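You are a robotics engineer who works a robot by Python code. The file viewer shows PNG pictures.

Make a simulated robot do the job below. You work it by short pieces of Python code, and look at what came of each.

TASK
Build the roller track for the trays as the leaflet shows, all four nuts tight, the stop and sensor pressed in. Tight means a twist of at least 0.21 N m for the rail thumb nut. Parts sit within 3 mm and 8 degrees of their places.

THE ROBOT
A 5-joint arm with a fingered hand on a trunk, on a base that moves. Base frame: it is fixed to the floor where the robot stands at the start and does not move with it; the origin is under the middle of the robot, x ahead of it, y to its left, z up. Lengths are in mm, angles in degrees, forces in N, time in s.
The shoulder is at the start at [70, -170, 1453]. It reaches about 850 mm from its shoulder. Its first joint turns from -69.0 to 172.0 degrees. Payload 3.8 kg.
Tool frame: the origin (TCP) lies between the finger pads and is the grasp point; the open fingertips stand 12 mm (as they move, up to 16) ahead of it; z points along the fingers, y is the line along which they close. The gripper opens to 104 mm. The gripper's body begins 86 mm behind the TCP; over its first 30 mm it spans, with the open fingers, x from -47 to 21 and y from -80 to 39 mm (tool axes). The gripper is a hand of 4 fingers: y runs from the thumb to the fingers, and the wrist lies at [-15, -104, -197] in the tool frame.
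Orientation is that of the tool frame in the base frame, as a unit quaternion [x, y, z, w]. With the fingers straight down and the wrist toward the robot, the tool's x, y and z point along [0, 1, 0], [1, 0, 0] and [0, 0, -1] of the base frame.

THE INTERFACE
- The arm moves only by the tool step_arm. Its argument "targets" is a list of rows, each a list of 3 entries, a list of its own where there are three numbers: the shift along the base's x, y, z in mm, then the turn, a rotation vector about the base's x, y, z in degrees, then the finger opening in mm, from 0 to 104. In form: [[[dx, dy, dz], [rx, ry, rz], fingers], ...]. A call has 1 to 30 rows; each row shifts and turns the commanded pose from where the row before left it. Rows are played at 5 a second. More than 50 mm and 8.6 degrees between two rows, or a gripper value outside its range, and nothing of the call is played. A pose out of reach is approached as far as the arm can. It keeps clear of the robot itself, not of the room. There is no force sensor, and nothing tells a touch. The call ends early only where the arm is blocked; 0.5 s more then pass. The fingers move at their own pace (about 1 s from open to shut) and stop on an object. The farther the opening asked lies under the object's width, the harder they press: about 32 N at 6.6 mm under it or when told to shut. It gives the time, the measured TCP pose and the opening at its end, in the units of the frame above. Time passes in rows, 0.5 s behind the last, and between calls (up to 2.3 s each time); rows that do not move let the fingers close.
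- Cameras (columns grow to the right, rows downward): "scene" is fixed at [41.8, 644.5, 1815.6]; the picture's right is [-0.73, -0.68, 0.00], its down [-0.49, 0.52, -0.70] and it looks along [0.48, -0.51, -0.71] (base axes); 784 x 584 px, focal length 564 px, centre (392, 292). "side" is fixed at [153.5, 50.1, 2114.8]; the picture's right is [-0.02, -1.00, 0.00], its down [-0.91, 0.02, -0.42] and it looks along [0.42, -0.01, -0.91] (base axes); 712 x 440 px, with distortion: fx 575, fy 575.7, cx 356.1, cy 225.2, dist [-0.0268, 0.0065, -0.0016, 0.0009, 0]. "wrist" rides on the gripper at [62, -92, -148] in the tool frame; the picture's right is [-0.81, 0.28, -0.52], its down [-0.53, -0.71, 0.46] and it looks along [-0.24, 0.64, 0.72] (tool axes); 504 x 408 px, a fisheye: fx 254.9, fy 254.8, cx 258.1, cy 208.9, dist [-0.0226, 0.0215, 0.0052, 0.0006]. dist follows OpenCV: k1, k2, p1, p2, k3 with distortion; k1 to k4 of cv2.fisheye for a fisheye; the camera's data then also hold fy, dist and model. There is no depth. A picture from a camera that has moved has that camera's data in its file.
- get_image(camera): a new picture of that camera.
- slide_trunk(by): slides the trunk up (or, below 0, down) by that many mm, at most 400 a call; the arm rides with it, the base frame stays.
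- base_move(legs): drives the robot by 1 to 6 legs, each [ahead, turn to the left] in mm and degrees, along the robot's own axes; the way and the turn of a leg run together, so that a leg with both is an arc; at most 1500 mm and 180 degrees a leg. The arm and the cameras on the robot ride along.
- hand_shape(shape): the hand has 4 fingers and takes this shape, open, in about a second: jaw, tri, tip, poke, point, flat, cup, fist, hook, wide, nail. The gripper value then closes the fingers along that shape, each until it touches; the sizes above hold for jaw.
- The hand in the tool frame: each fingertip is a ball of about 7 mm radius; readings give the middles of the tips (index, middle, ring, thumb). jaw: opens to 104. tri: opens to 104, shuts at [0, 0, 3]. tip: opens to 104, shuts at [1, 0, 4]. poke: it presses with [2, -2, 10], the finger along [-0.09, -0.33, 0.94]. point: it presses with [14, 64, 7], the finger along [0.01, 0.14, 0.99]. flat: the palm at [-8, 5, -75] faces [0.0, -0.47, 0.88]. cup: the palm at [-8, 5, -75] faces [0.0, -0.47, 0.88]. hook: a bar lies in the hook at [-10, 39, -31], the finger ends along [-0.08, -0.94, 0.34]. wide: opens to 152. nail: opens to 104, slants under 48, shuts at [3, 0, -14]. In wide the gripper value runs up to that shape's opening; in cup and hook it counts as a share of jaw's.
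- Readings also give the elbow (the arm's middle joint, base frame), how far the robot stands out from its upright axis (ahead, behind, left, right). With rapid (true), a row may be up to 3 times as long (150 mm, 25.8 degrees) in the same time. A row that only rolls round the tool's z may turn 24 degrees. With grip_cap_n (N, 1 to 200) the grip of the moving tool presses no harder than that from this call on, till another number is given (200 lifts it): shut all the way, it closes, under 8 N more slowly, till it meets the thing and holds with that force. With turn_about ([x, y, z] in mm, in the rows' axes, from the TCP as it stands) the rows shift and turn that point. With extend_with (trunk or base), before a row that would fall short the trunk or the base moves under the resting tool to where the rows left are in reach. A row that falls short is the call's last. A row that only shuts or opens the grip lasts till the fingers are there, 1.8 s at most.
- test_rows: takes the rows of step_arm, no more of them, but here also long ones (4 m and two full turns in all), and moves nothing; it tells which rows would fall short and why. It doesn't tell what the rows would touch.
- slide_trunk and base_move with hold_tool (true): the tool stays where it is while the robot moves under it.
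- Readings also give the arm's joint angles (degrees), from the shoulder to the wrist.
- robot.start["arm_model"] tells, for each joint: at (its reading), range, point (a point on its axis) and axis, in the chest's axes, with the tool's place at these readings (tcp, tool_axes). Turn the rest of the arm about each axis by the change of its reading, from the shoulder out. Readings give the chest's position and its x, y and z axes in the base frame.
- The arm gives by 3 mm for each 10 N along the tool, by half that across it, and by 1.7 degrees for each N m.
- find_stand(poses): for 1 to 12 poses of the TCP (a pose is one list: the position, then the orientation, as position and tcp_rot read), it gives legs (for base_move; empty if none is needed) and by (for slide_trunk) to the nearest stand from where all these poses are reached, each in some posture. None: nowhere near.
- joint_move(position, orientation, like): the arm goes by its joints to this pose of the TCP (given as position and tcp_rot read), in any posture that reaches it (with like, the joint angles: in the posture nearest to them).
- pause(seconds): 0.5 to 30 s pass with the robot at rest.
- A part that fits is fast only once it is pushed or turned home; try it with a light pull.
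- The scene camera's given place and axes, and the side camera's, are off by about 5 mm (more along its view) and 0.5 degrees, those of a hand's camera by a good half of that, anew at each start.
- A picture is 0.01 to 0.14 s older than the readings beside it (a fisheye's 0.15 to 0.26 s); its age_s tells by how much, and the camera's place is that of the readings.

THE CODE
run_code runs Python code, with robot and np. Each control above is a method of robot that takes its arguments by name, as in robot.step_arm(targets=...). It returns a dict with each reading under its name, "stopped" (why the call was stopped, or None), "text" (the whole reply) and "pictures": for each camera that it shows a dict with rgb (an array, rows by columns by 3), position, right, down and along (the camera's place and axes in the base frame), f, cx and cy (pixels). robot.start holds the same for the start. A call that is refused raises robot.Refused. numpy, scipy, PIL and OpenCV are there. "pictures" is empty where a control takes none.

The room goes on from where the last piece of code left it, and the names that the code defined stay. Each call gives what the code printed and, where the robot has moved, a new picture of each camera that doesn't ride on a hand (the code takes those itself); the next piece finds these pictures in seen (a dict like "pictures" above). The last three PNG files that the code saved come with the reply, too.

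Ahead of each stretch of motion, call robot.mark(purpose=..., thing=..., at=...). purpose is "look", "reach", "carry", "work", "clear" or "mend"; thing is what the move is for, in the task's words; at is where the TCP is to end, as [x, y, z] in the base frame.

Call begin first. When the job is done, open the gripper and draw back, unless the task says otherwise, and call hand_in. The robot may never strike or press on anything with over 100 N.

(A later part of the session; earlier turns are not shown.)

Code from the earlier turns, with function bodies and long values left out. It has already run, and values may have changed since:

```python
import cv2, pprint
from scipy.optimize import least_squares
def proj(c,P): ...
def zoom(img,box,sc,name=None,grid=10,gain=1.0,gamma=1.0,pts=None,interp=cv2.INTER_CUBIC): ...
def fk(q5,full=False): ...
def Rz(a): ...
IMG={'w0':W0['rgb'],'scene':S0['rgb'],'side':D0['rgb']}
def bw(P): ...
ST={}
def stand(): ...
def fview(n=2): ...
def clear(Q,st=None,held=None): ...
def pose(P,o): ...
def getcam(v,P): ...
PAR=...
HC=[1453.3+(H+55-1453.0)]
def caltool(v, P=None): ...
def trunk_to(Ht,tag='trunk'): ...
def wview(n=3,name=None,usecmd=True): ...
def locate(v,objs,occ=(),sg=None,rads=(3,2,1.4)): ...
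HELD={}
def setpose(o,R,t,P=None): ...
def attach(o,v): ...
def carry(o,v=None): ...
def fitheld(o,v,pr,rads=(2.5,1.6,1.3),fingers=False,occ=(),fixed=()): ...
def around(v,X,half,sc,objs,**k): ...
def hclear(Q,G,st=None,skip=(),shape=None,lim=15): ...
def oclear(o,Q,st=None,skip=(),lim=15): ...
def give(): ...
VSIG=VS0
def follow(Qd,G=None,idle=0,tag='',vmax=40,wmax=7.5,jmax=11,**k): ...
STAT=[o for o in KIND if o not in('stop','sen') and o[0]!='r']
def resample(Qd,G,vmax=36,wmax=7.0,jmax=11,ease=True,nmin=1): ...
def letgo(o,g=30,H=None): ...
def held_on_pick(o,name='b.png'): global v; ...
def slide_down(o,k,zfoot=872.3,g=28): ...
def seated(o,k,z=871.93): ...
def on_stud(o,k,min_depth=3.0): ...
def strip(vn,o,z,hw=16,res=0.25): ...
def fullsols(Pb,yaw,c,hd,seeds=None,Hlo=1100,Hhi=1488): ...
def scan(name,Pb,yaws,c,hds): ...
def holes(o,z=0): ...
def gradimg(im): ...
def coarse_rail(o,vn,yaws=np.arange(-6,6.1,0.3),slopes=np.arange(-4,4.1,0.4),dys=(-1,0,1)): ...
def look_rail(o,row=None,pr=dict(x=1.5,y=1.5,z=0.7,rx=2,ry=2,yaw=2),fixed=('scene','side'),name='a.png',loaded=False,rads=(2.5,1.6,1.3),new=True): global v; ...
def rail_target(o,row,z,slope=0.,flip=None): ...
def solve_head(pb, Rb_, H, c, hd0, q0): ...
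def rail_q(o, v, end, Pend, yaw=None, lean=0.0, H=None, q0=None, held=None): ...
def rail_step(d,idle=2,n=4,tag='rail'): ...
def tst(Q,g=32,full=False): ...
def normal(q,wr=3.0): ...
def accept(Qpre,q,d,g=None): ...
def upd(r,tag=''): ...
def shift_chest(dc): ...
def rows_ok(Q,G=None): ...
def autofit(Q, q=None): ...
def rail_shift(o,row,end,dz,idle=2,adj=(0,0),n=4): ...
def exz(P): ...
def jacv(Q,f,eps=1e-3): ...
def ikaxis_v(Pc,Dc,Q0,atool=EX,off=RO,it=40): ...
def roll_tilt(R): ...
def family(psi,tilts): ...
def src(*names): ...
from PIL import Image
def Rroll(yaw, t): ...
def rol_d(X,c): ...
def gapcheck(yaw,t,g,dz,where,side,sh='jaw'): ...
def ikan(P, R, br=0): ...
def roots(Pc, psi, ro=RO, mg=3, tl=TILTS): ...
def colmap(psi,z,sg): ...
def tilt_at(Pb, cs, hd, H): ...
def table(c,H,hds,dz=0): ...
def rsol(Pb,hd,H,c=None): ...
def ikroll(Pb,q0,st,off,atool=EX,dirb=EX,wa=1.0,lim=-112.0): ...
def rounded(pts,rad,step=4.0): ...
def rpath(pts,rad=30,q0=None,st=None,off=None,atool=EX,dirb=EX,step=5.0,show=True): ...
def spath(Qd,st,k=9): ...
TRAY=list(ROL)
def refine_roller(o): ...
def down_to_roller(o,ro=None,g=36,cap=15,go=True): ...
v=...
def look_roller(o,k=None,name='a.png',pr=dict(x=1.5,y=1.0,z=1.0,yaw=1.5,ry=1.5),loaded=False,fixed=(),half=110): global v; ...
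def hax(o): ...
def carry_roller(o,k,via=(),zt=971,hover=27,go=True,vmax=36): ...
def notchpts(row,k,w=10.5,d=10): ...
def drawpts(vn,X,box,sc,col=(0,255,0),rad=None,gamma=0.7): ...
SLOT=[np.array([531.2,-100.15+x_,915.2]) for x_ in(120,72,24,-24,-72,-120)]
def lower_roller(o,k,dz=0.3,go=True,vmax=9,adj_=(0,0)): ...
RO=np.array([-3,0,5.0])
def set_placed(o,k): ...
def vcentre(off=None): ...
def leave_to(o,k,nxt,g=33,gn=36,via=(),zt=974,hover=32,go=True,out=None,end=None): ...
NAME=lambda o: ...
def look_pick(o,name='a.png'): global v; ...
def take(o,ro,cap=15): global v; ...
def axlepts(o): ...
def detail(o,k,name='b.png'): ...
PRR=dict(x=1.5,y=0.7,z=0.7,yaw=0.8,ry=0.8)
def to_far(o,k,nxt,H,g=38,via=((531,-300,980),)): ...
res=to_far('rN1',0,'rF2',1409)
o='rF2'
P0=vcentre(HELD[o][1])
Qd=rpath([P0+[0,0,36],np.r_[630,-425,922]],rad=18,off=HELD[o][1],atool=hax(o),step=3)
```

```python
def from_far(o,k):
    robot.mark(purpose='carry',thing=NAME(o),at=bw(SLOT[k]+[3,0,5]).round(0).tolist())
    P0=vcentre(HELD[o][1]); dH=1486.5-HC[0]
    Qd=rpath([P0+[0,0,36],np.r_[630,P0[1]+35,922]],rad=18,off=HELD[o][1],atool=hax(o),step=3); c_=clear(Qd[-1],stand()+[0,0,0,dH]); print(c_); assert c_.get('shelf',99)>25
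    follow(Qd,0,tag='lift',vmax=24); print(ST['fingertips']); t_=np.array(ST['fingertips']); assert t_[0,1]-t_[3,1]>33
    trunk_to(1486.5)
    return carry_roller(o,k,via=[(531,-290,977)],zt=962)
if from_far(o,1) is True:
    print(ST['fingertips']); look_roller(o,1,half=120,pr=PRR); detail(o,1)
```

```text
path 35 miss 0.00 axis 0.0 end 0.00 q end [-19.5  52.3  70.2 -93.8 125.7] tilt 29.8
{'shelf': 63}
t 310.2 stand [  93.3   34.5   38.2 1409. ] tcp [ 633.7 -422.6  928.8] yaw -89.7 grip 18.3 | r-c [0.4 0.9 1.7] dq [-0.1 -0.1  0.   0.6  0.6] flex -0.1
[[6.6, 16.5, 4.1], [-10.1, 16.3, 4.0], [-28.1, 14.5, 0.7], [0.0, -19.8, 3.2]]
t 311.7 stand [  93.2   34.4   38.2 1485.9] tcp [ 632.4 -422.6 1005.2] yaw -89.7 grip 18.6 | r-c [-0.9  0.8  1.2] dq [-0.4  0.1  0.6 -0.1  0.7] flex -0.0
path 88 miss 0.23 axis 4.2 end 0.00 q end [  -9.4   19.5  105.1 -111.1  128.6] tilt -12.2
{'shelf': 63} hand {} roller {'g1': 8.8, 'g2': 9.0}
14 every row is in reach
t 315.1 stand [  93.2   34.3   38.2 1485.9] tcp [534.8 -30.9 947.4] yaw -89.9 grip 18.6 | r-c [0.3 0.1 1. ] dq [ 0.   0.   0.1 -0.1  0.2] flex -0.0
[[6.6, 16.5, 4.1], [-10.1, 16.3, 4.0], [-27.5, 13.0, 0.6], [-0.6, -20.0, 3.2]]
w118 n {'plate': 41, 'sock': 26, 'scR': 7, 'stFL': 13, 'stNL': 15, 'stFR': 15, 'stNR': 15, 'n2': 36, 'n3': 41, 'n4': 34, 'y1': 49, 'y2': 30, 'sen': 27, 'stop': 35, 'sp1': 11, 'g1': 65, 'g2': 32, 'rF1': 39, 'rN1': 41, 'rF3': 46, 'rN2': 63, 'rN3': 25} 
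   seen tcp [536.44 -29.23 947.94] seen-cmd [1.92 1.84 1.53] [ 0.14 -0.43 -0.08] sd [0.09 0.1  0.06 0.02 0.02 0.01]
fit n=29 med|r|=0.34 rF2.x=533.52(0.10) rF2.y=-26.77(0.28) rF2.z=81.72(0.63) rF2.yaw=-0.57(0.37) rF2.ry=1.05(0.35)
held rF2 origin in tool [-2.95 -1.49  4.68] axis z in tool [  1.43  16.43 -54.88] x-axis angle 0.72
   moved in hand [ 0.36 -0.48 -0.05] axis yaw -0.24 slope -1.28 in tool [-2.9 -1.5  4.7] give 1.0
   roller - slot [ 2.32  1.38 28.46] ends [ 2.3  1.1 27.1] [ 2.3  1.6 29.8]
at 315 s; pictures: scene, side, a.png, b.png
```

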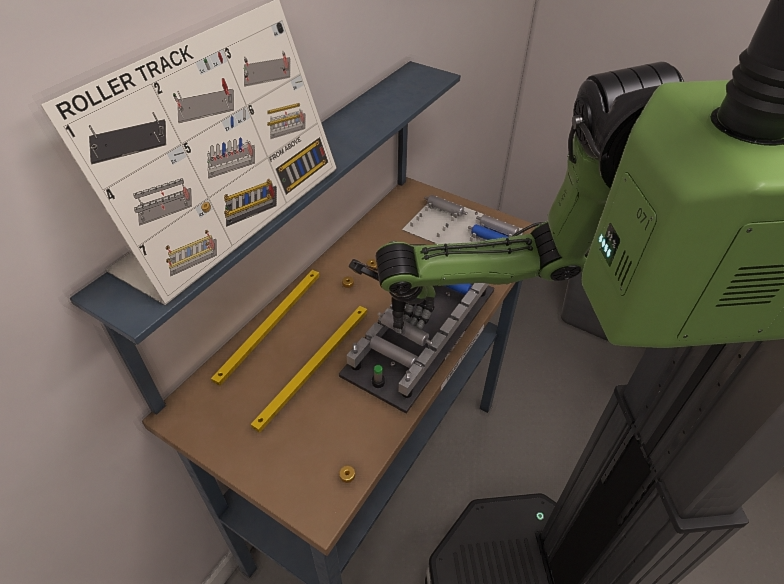

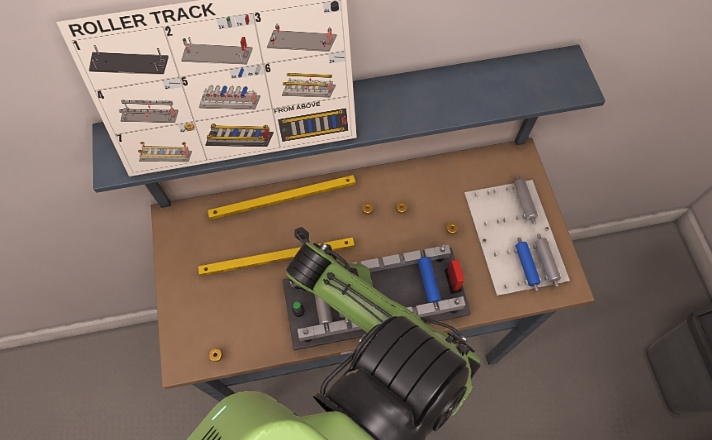

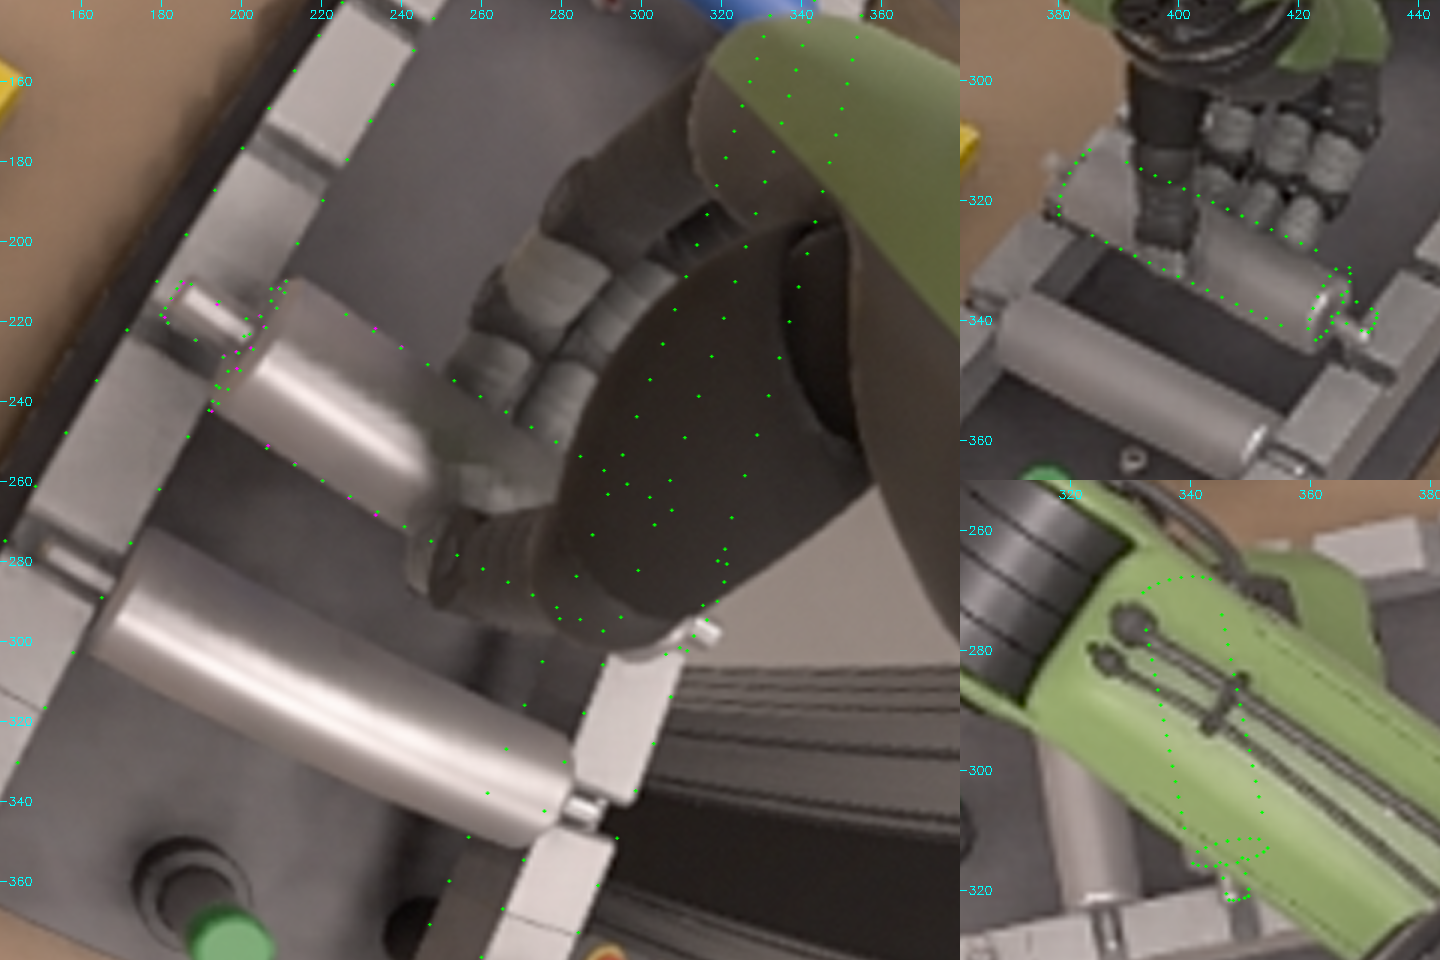

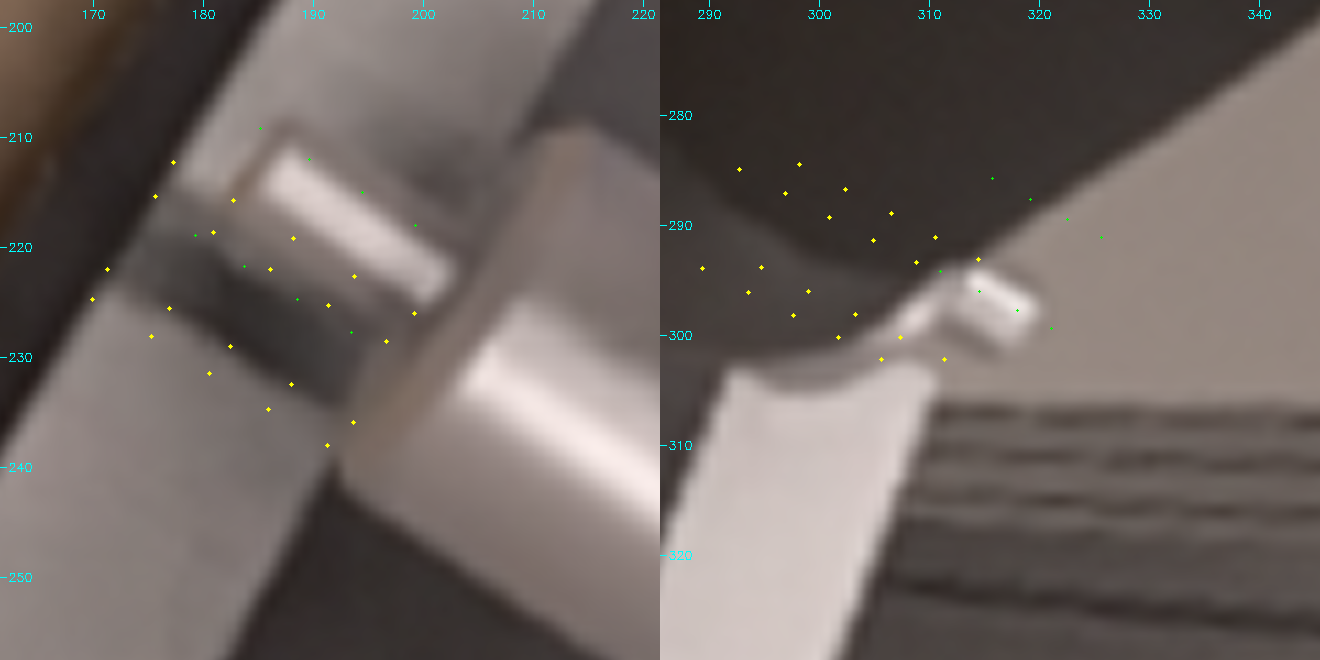

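```python
def tipfit(o,far,near,scene=None,k=None):
    Ro,to=pose(PAR,o); ax0=Ro[:,0]*np.sign(Ro[0,0]); c=getcam(v,PAR); p,R=caltool(v); h0=HELD[o][1].copy()
    def mk_(x): a=np.array([1,x[3]/62,x[4]/62]); return x[:3],a/np.linalg.norm(a)
    def f(x):
        t,a=mk_(x); r=[(proj(c,t+65.7*a)[0]-far)/0.5,(proj(c,t-65.7*a)[0]-near)/0.6,((t-p)@R-h0)/[2,1.0,1.2],[(x[4]-ax0[2]*62)/3]]
        if scene is not None: r.append((proj(getcam('scene_now',PAR),t-65.7*a)[0]-scene)/0.8)
        return np.concatenate(r)
    r=least_squares(f,np.r_[to,ax0[1]*62,ax0[2]*62]); t,a=mk_(r.x); print('res',r.fun.round(1))
    y_=np.cross([0,0,1.],a); y_/=np.linalg.norm(y_); setpose(o,np.c_[a,y_,np.cross(a,y_)],t); attach(o,v)
    print('   yaw %.1f slope %.1f'%(np.degrees(a[1]),np.degrees(a[2])),'ends',(t+62*a-SLOT[k]-[62,0,0]).round(1),(t-62*a-SLOT[k]+[62,0,0]).round(1))
Ro,to=pose(PAR,o); ax=Ro[:,0]*np.sign(Ro[0,0]); print(proj(getcam(v,PAR),to+65.7*ax),proj(getcam(v,PAR),to-65.7*ax),proj(getcam('scene_now',PAR),to-65.7*ax))
Image.fromarray(np.hstack([zoom(IMG[v],(170,198,210,238),14,gamma=0.7,grid=5),zoom(IMG[v],(295,278,335,318),14,gamma=0.8,grid=5),zoom(IMG['scene_now'],(410,322,450,362),14,gamma=0.7,grid=5)])).save('a.png')
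```

```text
[[182.25 214.07]] [[323.39 295.24]] [[432.05 340.17]]
at 315 s; pictures: a.png
```

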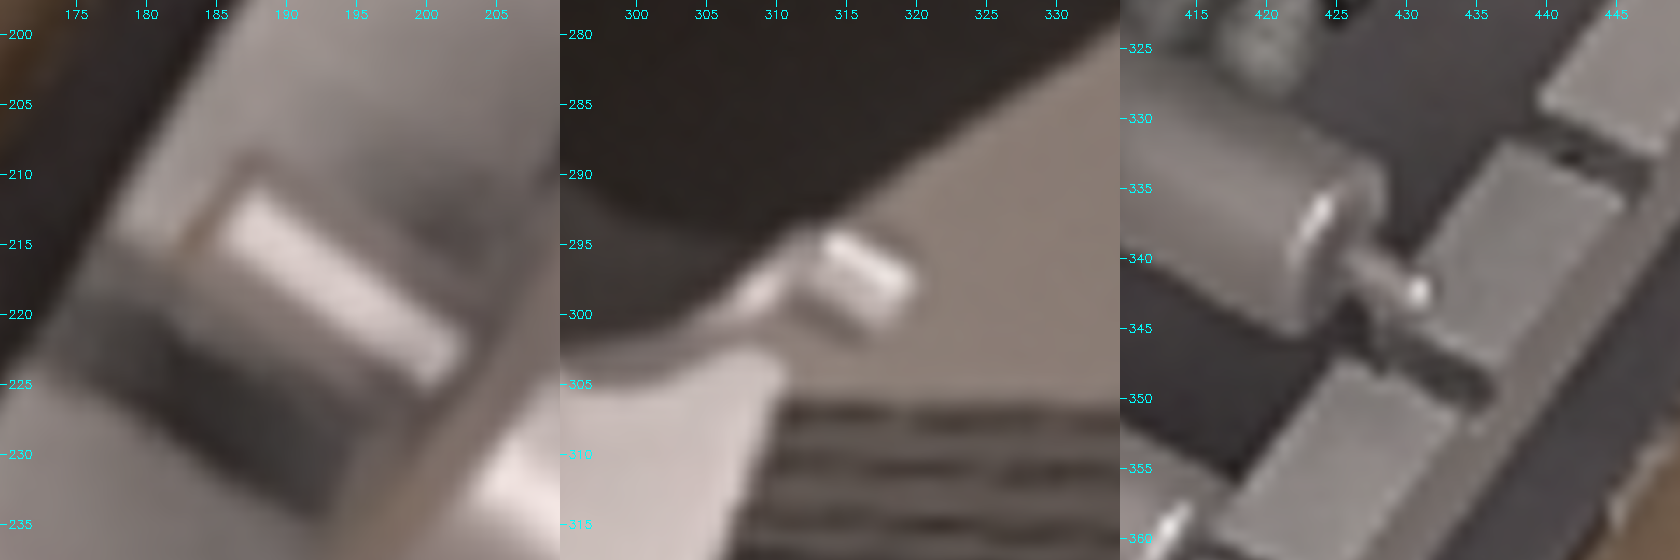

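```python
tipfit(o,(183.3,213.7),(318.8,298.4),(431,342.5),1); detail(o,1,'c.png')
if lower_roller(o,1,dz=0.5) is True:
    print(ST['fingertips']); look_roller(o,1,half=96,pr=PRR); detail(o,1)
```

```text
res [-0.1 -0.4  0.5 -0.2 -0.2 -1.1  1.2  1.1  0.5  0.2]
held rF2 origin in tool [-3.29 -2.59  6.13] axis z in tool [ -1.35 -12.28 -55.95] x-axis angle 1.13
   yaw -1.4 slope 1.9 ends [ 1.9  1.3 29.3] [ 2.   4.2 25.2]
path 28 miss 0.00 axis 0.0 end 0.00 q end [  -8.9   18.6   99.3 -106.7  126.8] tilt -12.3
{}
5 every row is in reach
t 316.3 stand [  93.1   34.3   38.2 1485.9] tcp [533.2 -32.9 921.8] yaw -89.2 grip 18.6 | r-c [0.4 0.9 2.3] dq [-0.1  0.1  0.4 -0.1  0.3] flex -0.2
[[6.6, 16.5, 4.1], [-10.1, 16.3, 4.0], [-27.5, 13.0, 0.6], [-0.6, -20.0, 3.2]]
w119 n {'plate': 24, 'sock': 14, 'scR': 10, 'stFL': 11, 'stFR': 13, 'stNR': 14, 'n2': 19, 'n3': 20, 'n4': 29, 'y1': 29, 'y2': 16, 'sen': 13, 'stop': 35, 'sp1': 5, 'g1': 59, 'g2': 29, 'rF1': 40, 'rN1': 19, 'rF3': 35, 'rN2': 41, 'rN3': 25} 
   seen tcp [533.45 -33.56 921.11] seen-cmd [0.63 0.18 1.6 ] [-0.21 -0.06  0.09] sd [0.12 0.12 0.08 0.02 0.03 0.02]
fit n=33 med|r|=0.45 rF2.x=530.38(0.12) rF2.y=-30.14(0.24) rF2.z=53.83(0.63) rF2.yaw=-0.70(0.32) rF2.ry=2.00(0.38)
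held rF2 origin in tool [-2.84 -2.28  6.03] axis z in tool [  0.28 -12.25 -55.98] x-axis angle 2.04
   moved in hand [ 0.47 -0.31  0.02] axis yaw -0.71 slope -2.00 in tool [-2.8 -2.3  6. ] give 2.3
   roller - slot [-0.82 -1.99  0.57] ends [-0.9 -2.8 -1.6] [-0.8 -1.2  2.7]
at 316 s; pictures: scene, side, c.png, a.png, b.png
```

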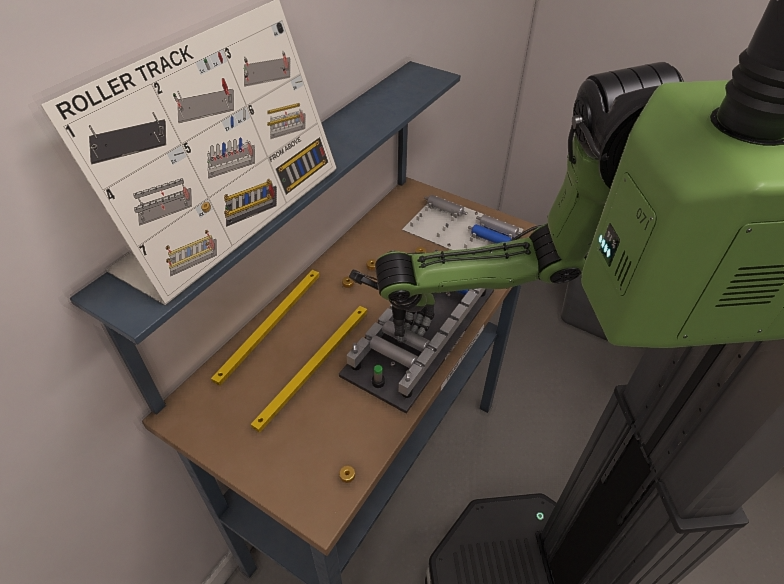

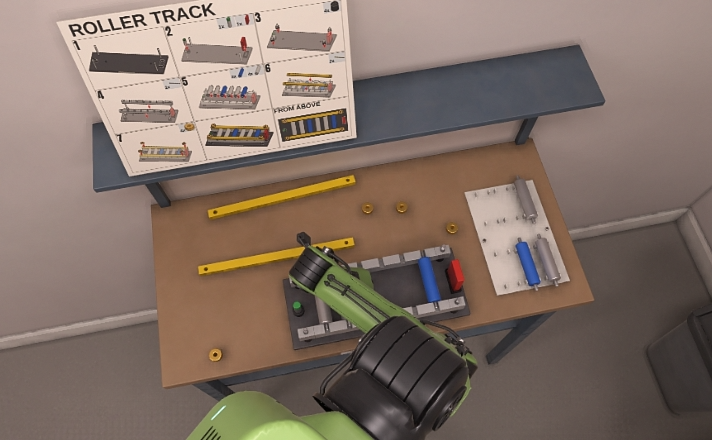

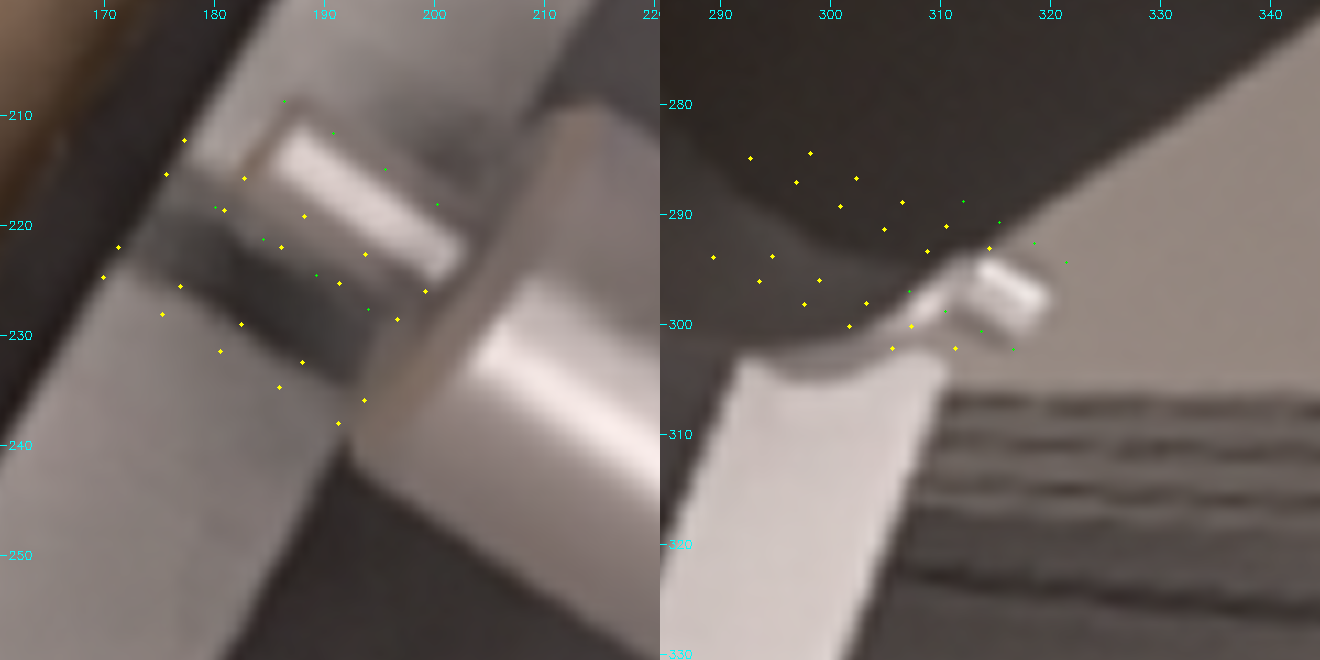

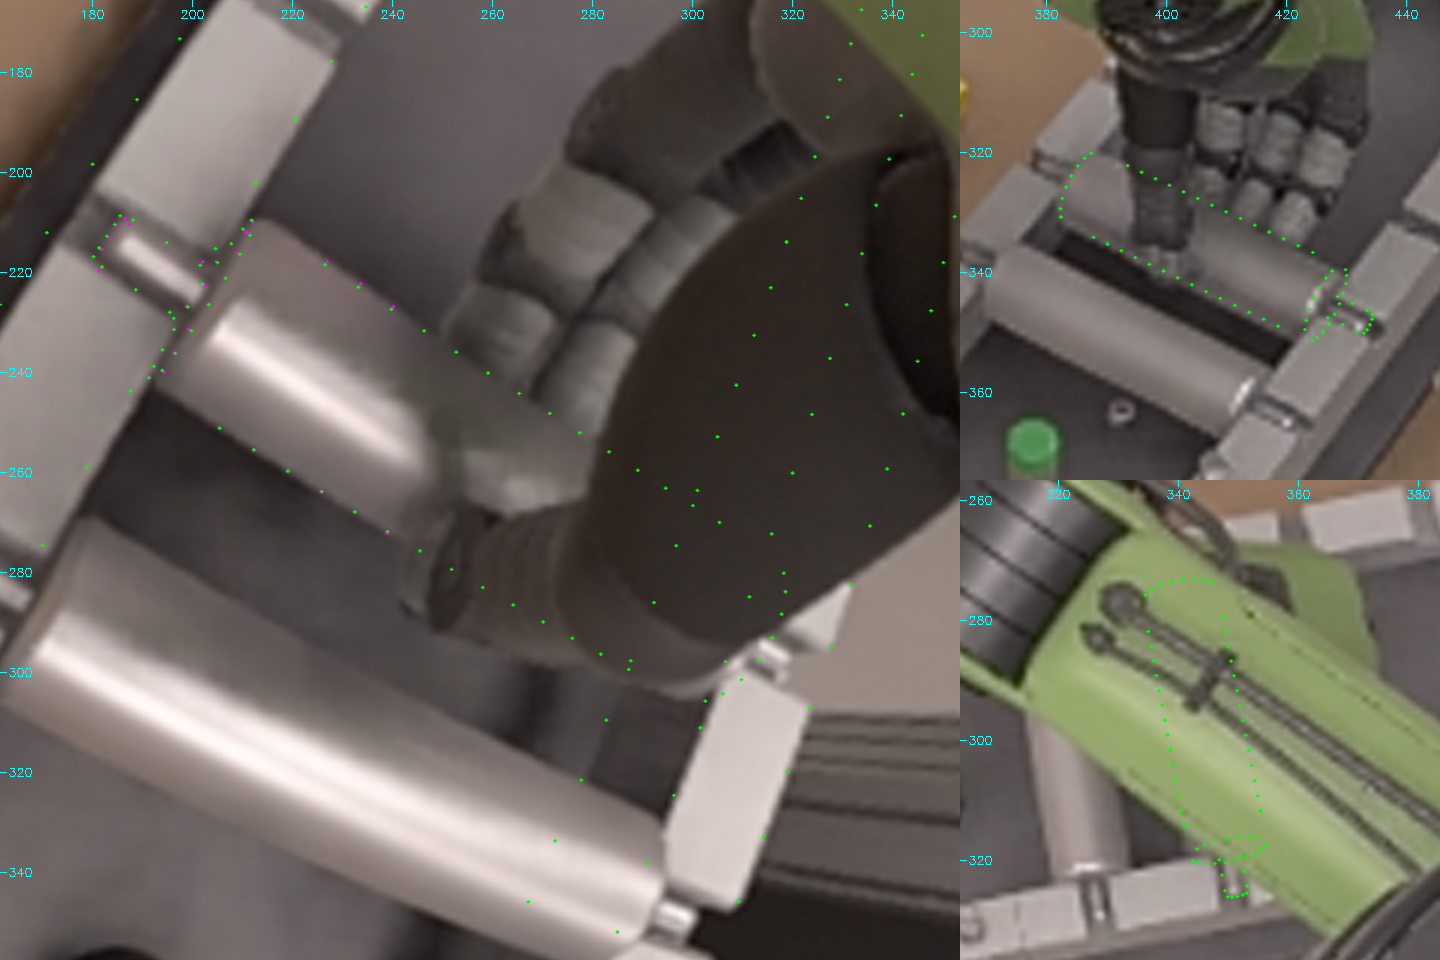

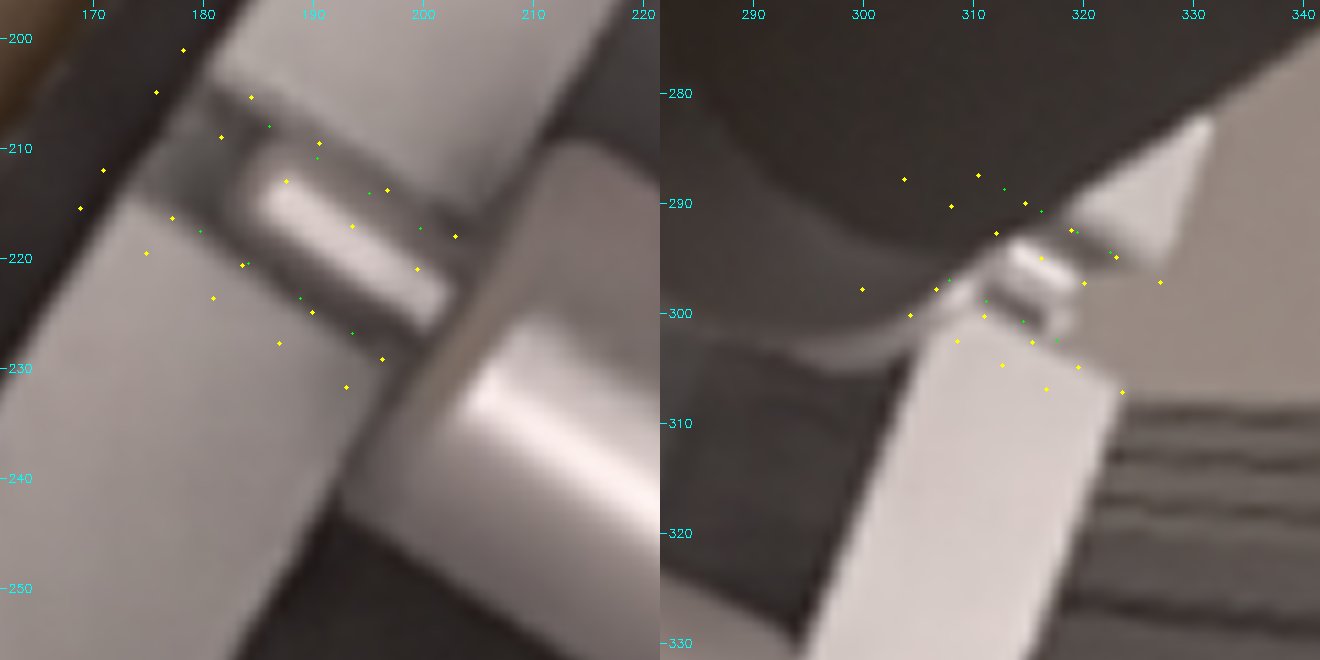

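```python
PAR[o+'.x']=531.5
if leave_to('rF2',1,'rN2',g=36,via=((531,-270,977),),zt=968) is True:
    STAT.append('rF2'); print(look_pick('rN2'))
    Image.fromarray(np.hstack([around('scene_now',SLOT[1],50,7,['rN1','rF2'],meas=False),around('side_now',SLOT[1],50,7,['rN1','rF2'],meas=False)])).save('b.png')
```

```text
path 104 miss 0.28 axis 5.2 end 0.00 q end [-28.6  45.1  64.  -78.  134.6] tilt 24.0
{'bench': 74} first {'rF2': -0.8, 'rN1': 5.7} rest {'stop': 12.4, 'rN2': 11.6}
16 every row is in reach
t 318.2 stand [  93.1   34.3   38.2 1485.9] tcp [532.2 -33.2 921.2] yaw -89.4 grip 34.1 | r-c [-0.6  0.5  1.7] dq [-0.2 -0.   0.4 -0.1  0.4] flex -0.1
tips [[5.6, 25.6, 3.5], [-11.6, 25.1, 4.5], [-27.4, 25.6, 0.4], [-0.5, -26.3, 3.3]]
t 321.9 stand [  93.1   34.3   38.2 1485.9] tcp [ 537.9 -457.4  916.6] yaw -89.9 grip 34.1 | r-c [-1.9  1.5  2.2] dq [-0.8  0.1  1.2 -0.3  0.9] flex 0.2
w120 n {'rF3': 57, 'rN2': 41, 'rN3': 36} 
   seen tcp [ 540.33 -458.67  914.72] seen-cmd [0.52 0.24 0.33] [-0.04 -0.15 -0.14] sd [0.26 0.28 0.31 0.07 0.07 0.04]
fit n=41 med|r|=0.35 rN2.x=536.52(0.10) rN2.y=-461.56(0.16) rN2.yaw=0.19(0.22)
rN2 moved [-0.29 -0.61  0.  ] yaw 0.19 41
True
at 322 s; pictures: scene, side, a.png, b.png
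```

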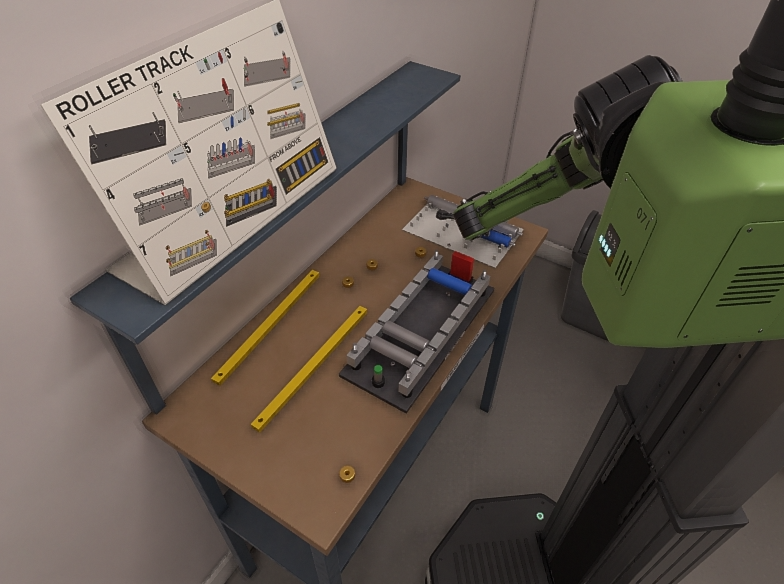

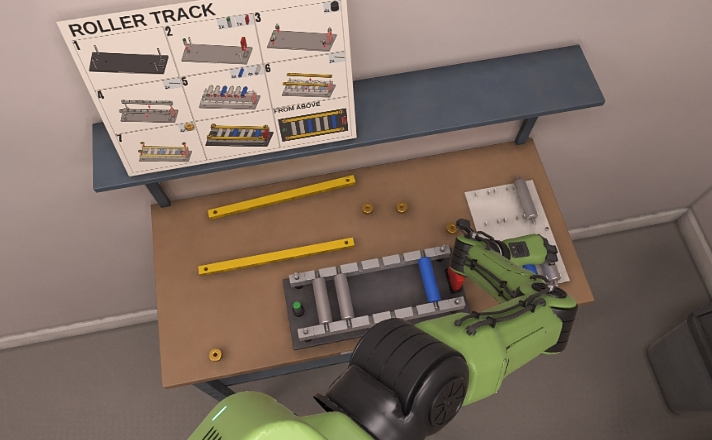

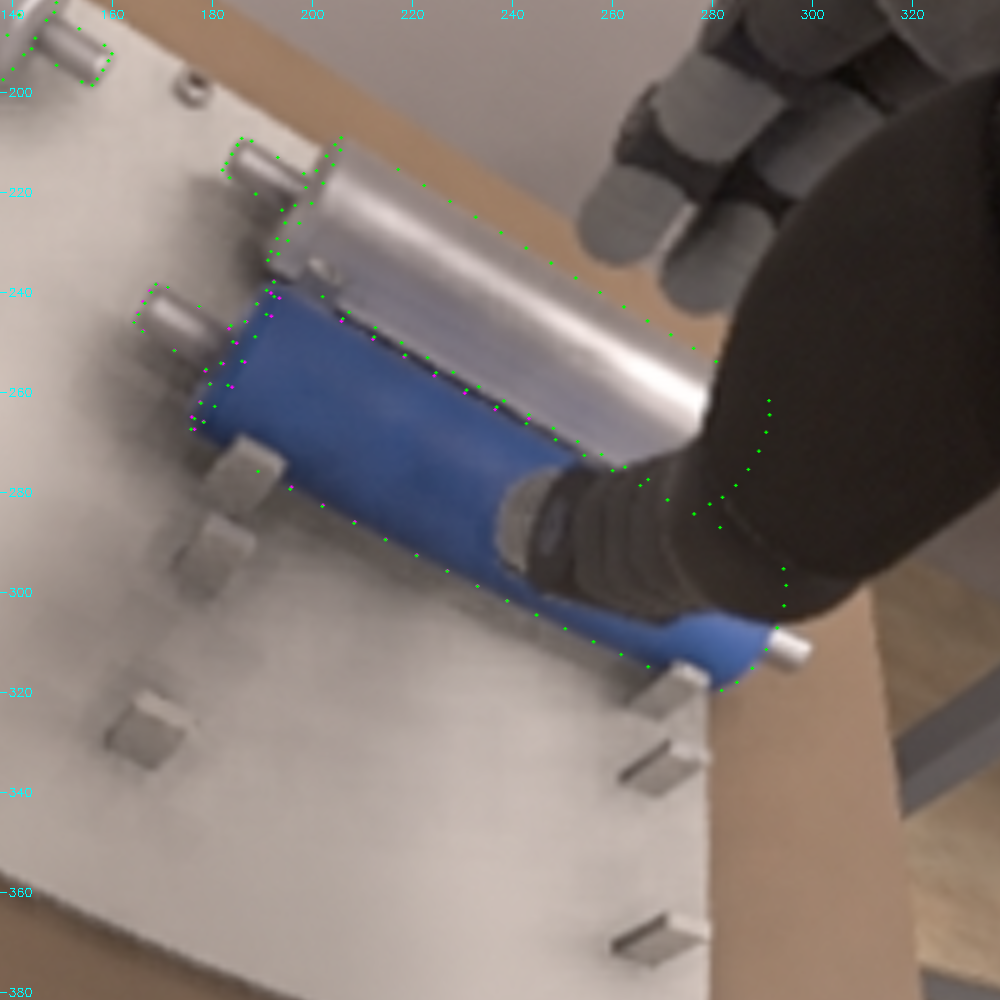

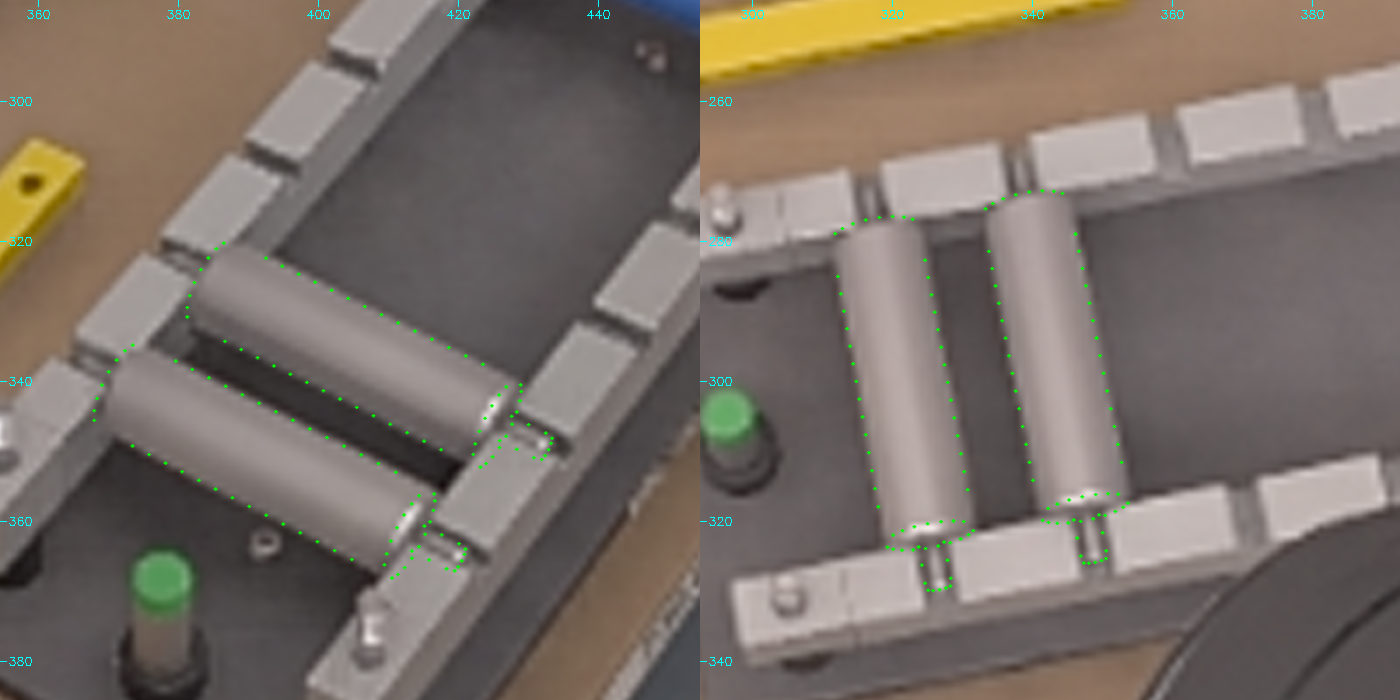

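```python
def look_roller(o,k=None,name='a.png',pr=PRR,half=110):
    global v
    v=wview(); fview(); carry(o); locate(v,STAT+TRAY,occ=(o,),sg=VSIG*2,rads=(5,3.5,2.5,1.4)); carry(o,v); t0=pose(PAR,o)[1].copy()
    fitheld(o,v,pr,fingers=True); attach(o,v); Ro,to=pose(PAR,o); ax=Ro[:,0]*np.sign(Ro[0,0])
    print('   moved in hand',(to-t0).round(2),'axis yaw %.2f slope %.2f'%(np.degrees(ax[1]),np.degrees(ax[2])),'in tool',HELD[o][1].round(1),'give %.1f'%give())
    if k is not None: print('   roller - slot',(to-SLOT[k]).round(2),'ends',(to+62*ax-SLOT[k]-[62,0,0]).round(1),(to-62*ax-SLOT[k]+[62,0,0]).round(1))
    print('   model tips',proj(getcam(v,PAR),to+65.7*ax).round(1),proj(getcam(v,PAR),to-65.7*ax).round(1),proj(getcam('scene_now',PAR),to-65.7*ax).round(1))
    a=around(v,to,half,int(960/2/half),[o,'g1','g2'],meas=True); b=np.vstack([around('scene_now',to,40,6,[o],meas=False),around('side_now',to,40,6,[o],meas=False)])
    Image.fromarray(np.hstack([cv2.resize(a,(960,960)),b])).save(name)
def tipzoom(o,name='c.png'):
    Ro,to=pose(PAR,o); ax=Ro[:,0]*np.sign(Ro[0,0]); ims=[]
    for vn,sg in((v,1),(v,-1),('scene_now',-1)):
        uf=proj(getcam(vn,PAR),to+sg*65.7*ax)[0]; u=uf.round().astype(int); box=(u[0]-18,u[1]-18,u[0]+18,u[1]+18); im=zoom(IMG[vn],box,14,gamma=0.75,grid=5)
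        cv2.circle(im,tuple(((uf-box[:2]+0.5)*14-0.5).round().astype(int).tolist()),3,(0,255,0),-1); ims.append(im)
    Image.fromarray(np.hstack(ims)).save(name)
def from_near(o,k):
    t_=np.array(ST['fingertips']); assert 33<t_[0,1]-t_[3,1]<41
    robot.mark(purpose='carry',thing=NAME(o),at=bw(SLOT[k]+[3,0,5]).round(0).tolist())
    P0=vcentre(HELD[o][1]); S=SLOT[k]; a=hax(o)
    Qd=rpath([P0+[0,0,55],[533,-340,977],[531,-262,977],np.r_[S[:2],966],S+[0,0,27]],rad=[28,50,40,22],off=HELD[o][1],atool=a)
    print(clear(Qd),'hand',hclear(Qd[6:],22,skip=(o,),lim=12),'roller',oclear(o,Qd[8:],lim=12))
    Q,G=resample(Qd,np.zeros(len(Qd)),vmax=33); ok=rows_ok(Q); print(len(Q),ok)
    if ok.startswith('every'): follow(Qd,0,idle=2,tag='carry '+o,vmax=33); return True
o='rN2'
if take(o,[-3,0,5.6]) and from_near(o,2):
    print(ST['fingertips']); look_roller(o,2,half=120); detail(o,2); tipzoom(o)
```

```text
path 11 miss 0.00 axis 0.0 end 0.00 q end [-24.5  42.7  55.5 -69.4 132.2] tilt 19.7
{'rN2': 3.0, 'rN3': 5.5, 'bench': 1.4}
5 every row is in reach
t 323.4 stand [  93.    34.4   38.2 1485.9] tcp [ 538.8 -457.7  884.9] yaw -89.8 grip 33.0 | r-c [-0.2  2.2  2.1] dq [-0.3 -0.   0.4  0.1  0.5] flex 0.0
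t 324.3 stand [  93.    34.3   38.2 1485.9] tcp [ 538.1 -459.4  883.7] yaw -89.8 grip 24.2 | r-c [-0.9  0.5  0.9] dq [-0.5  0.1  0.6 -0.1  0.6] flex 0.1
tips [[6.3, 18.5, 3.6], [-10.5, 18.3, 3.8], [-26.6, 16.0, 1.1], [-0.1, -22.0, 3.0]]
t 325.0 stand [  93.    34.3   38.2 1485.9] tcp [ 537.9 -459.3  883.5] yaw -89.6 grip 22.5 | r-c [-1.1  0.6  0.7] dq [-0.6  0.1  0.7 -0.1  0.6] flex -0.1
tips [[5.4, 17.7, 3.2], [-10.8, 17.2, 2.6], [-28.4, 16.7, -0.3], [-0.2, -19.5, 2.7]]
w121 n {'rF3': 60, 'rN3': 27} 
   seen tcp [ 539.18 -459.8   883.15] seen-cmd [0.18 0.1  0.39] [-0.02 -0.18 -0.08] sd [0.29 0.29 0.4  0.07 0.07 0.05]
fit n=32 med|r|=0.36 rN2.x=535.73(0.09) rN2.y=-462.00(0.41) rN2.z=15.83(0.27) rN2.yaw=-0.10(0.33) rN2.ry=0.01(0.23)
held rN2 origin in tool [-3.46  0.25  5.8 ] axis z in tool [  0.03  19.34 -53.94] x-axis angle 0.32
path 92 miss 0.25 axis 4.5 end 0.00 q end [ -12.5   23.7  105.2 -111.7  129.2] tilt -6.8
{'bench': 51} hand {} roller {'g1': 9.0, 'g2': 9.2}
15 every row is in reach
t 328.7 stand [  93.    34.3   38.2 1485.9] tcp [534.6 -75.  950.1] yaw -89.8 grip 22.4 | r-c [-0.   1.5  2.1] dq [-0.2 -0.1  0.4  0.1  0.4] flex -0.0
[[5.4, 17.7, 3.2], [-10.8, 17.2, 2.6], [-27.3, 16.4, -0.2], [-0.2, -19.5, 2.7]]
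w122 n {'plate': 28, 'sock': 7, 'scR': 10, 'stFL': 9, 'stFR': 14, 'n2': 42, 'n3': 37, 'n4': 40, 'y1': 48, 'y2': 24, 'stop': 36, 'g1': 61, 'g2': 9, 'rF1': 30, 'rN1': 40, 'rF2': 39, 'rF3': 57, 'rN3': 49} 
   seen tcp [534.61 -75.21 949.62] seen-cmd [-0.03  1.36  1.62] [ 0.15 -0.53 -0.1 ] sd [0.1  0.11 0.07 0.02 0.02 0.02]
fit n=29 med|r|=0.29 rN2.x=530.75(0.10) rN2.y=-74.70(0.33) rN2.z=81.70(0.58) rN2.yaw=0.69(0.35) rN2.ry=-0.75(0.36)
held rN2 origin in tool [-3.94  0.2   5.95] axis z in tool [ -0.17  19.33 -53.94] x-axis angle -0.29
   moved in hand [-0.48  0.06 -0.15] axis yaw 0.45 slope 1.04 in tool [-3.9  0.2  6. ] give 2.1
   roller - slot [-0.45  1.45 28.44] ends [-0.5  1.9 29.6] [-0.4  1.  27.3]
   model tips [[184.1 213.6]] [[321.8 293.6]] [[444.9 326. ]]
at 329 s; pictures: scene, side, a.png, b.png, c.png
```

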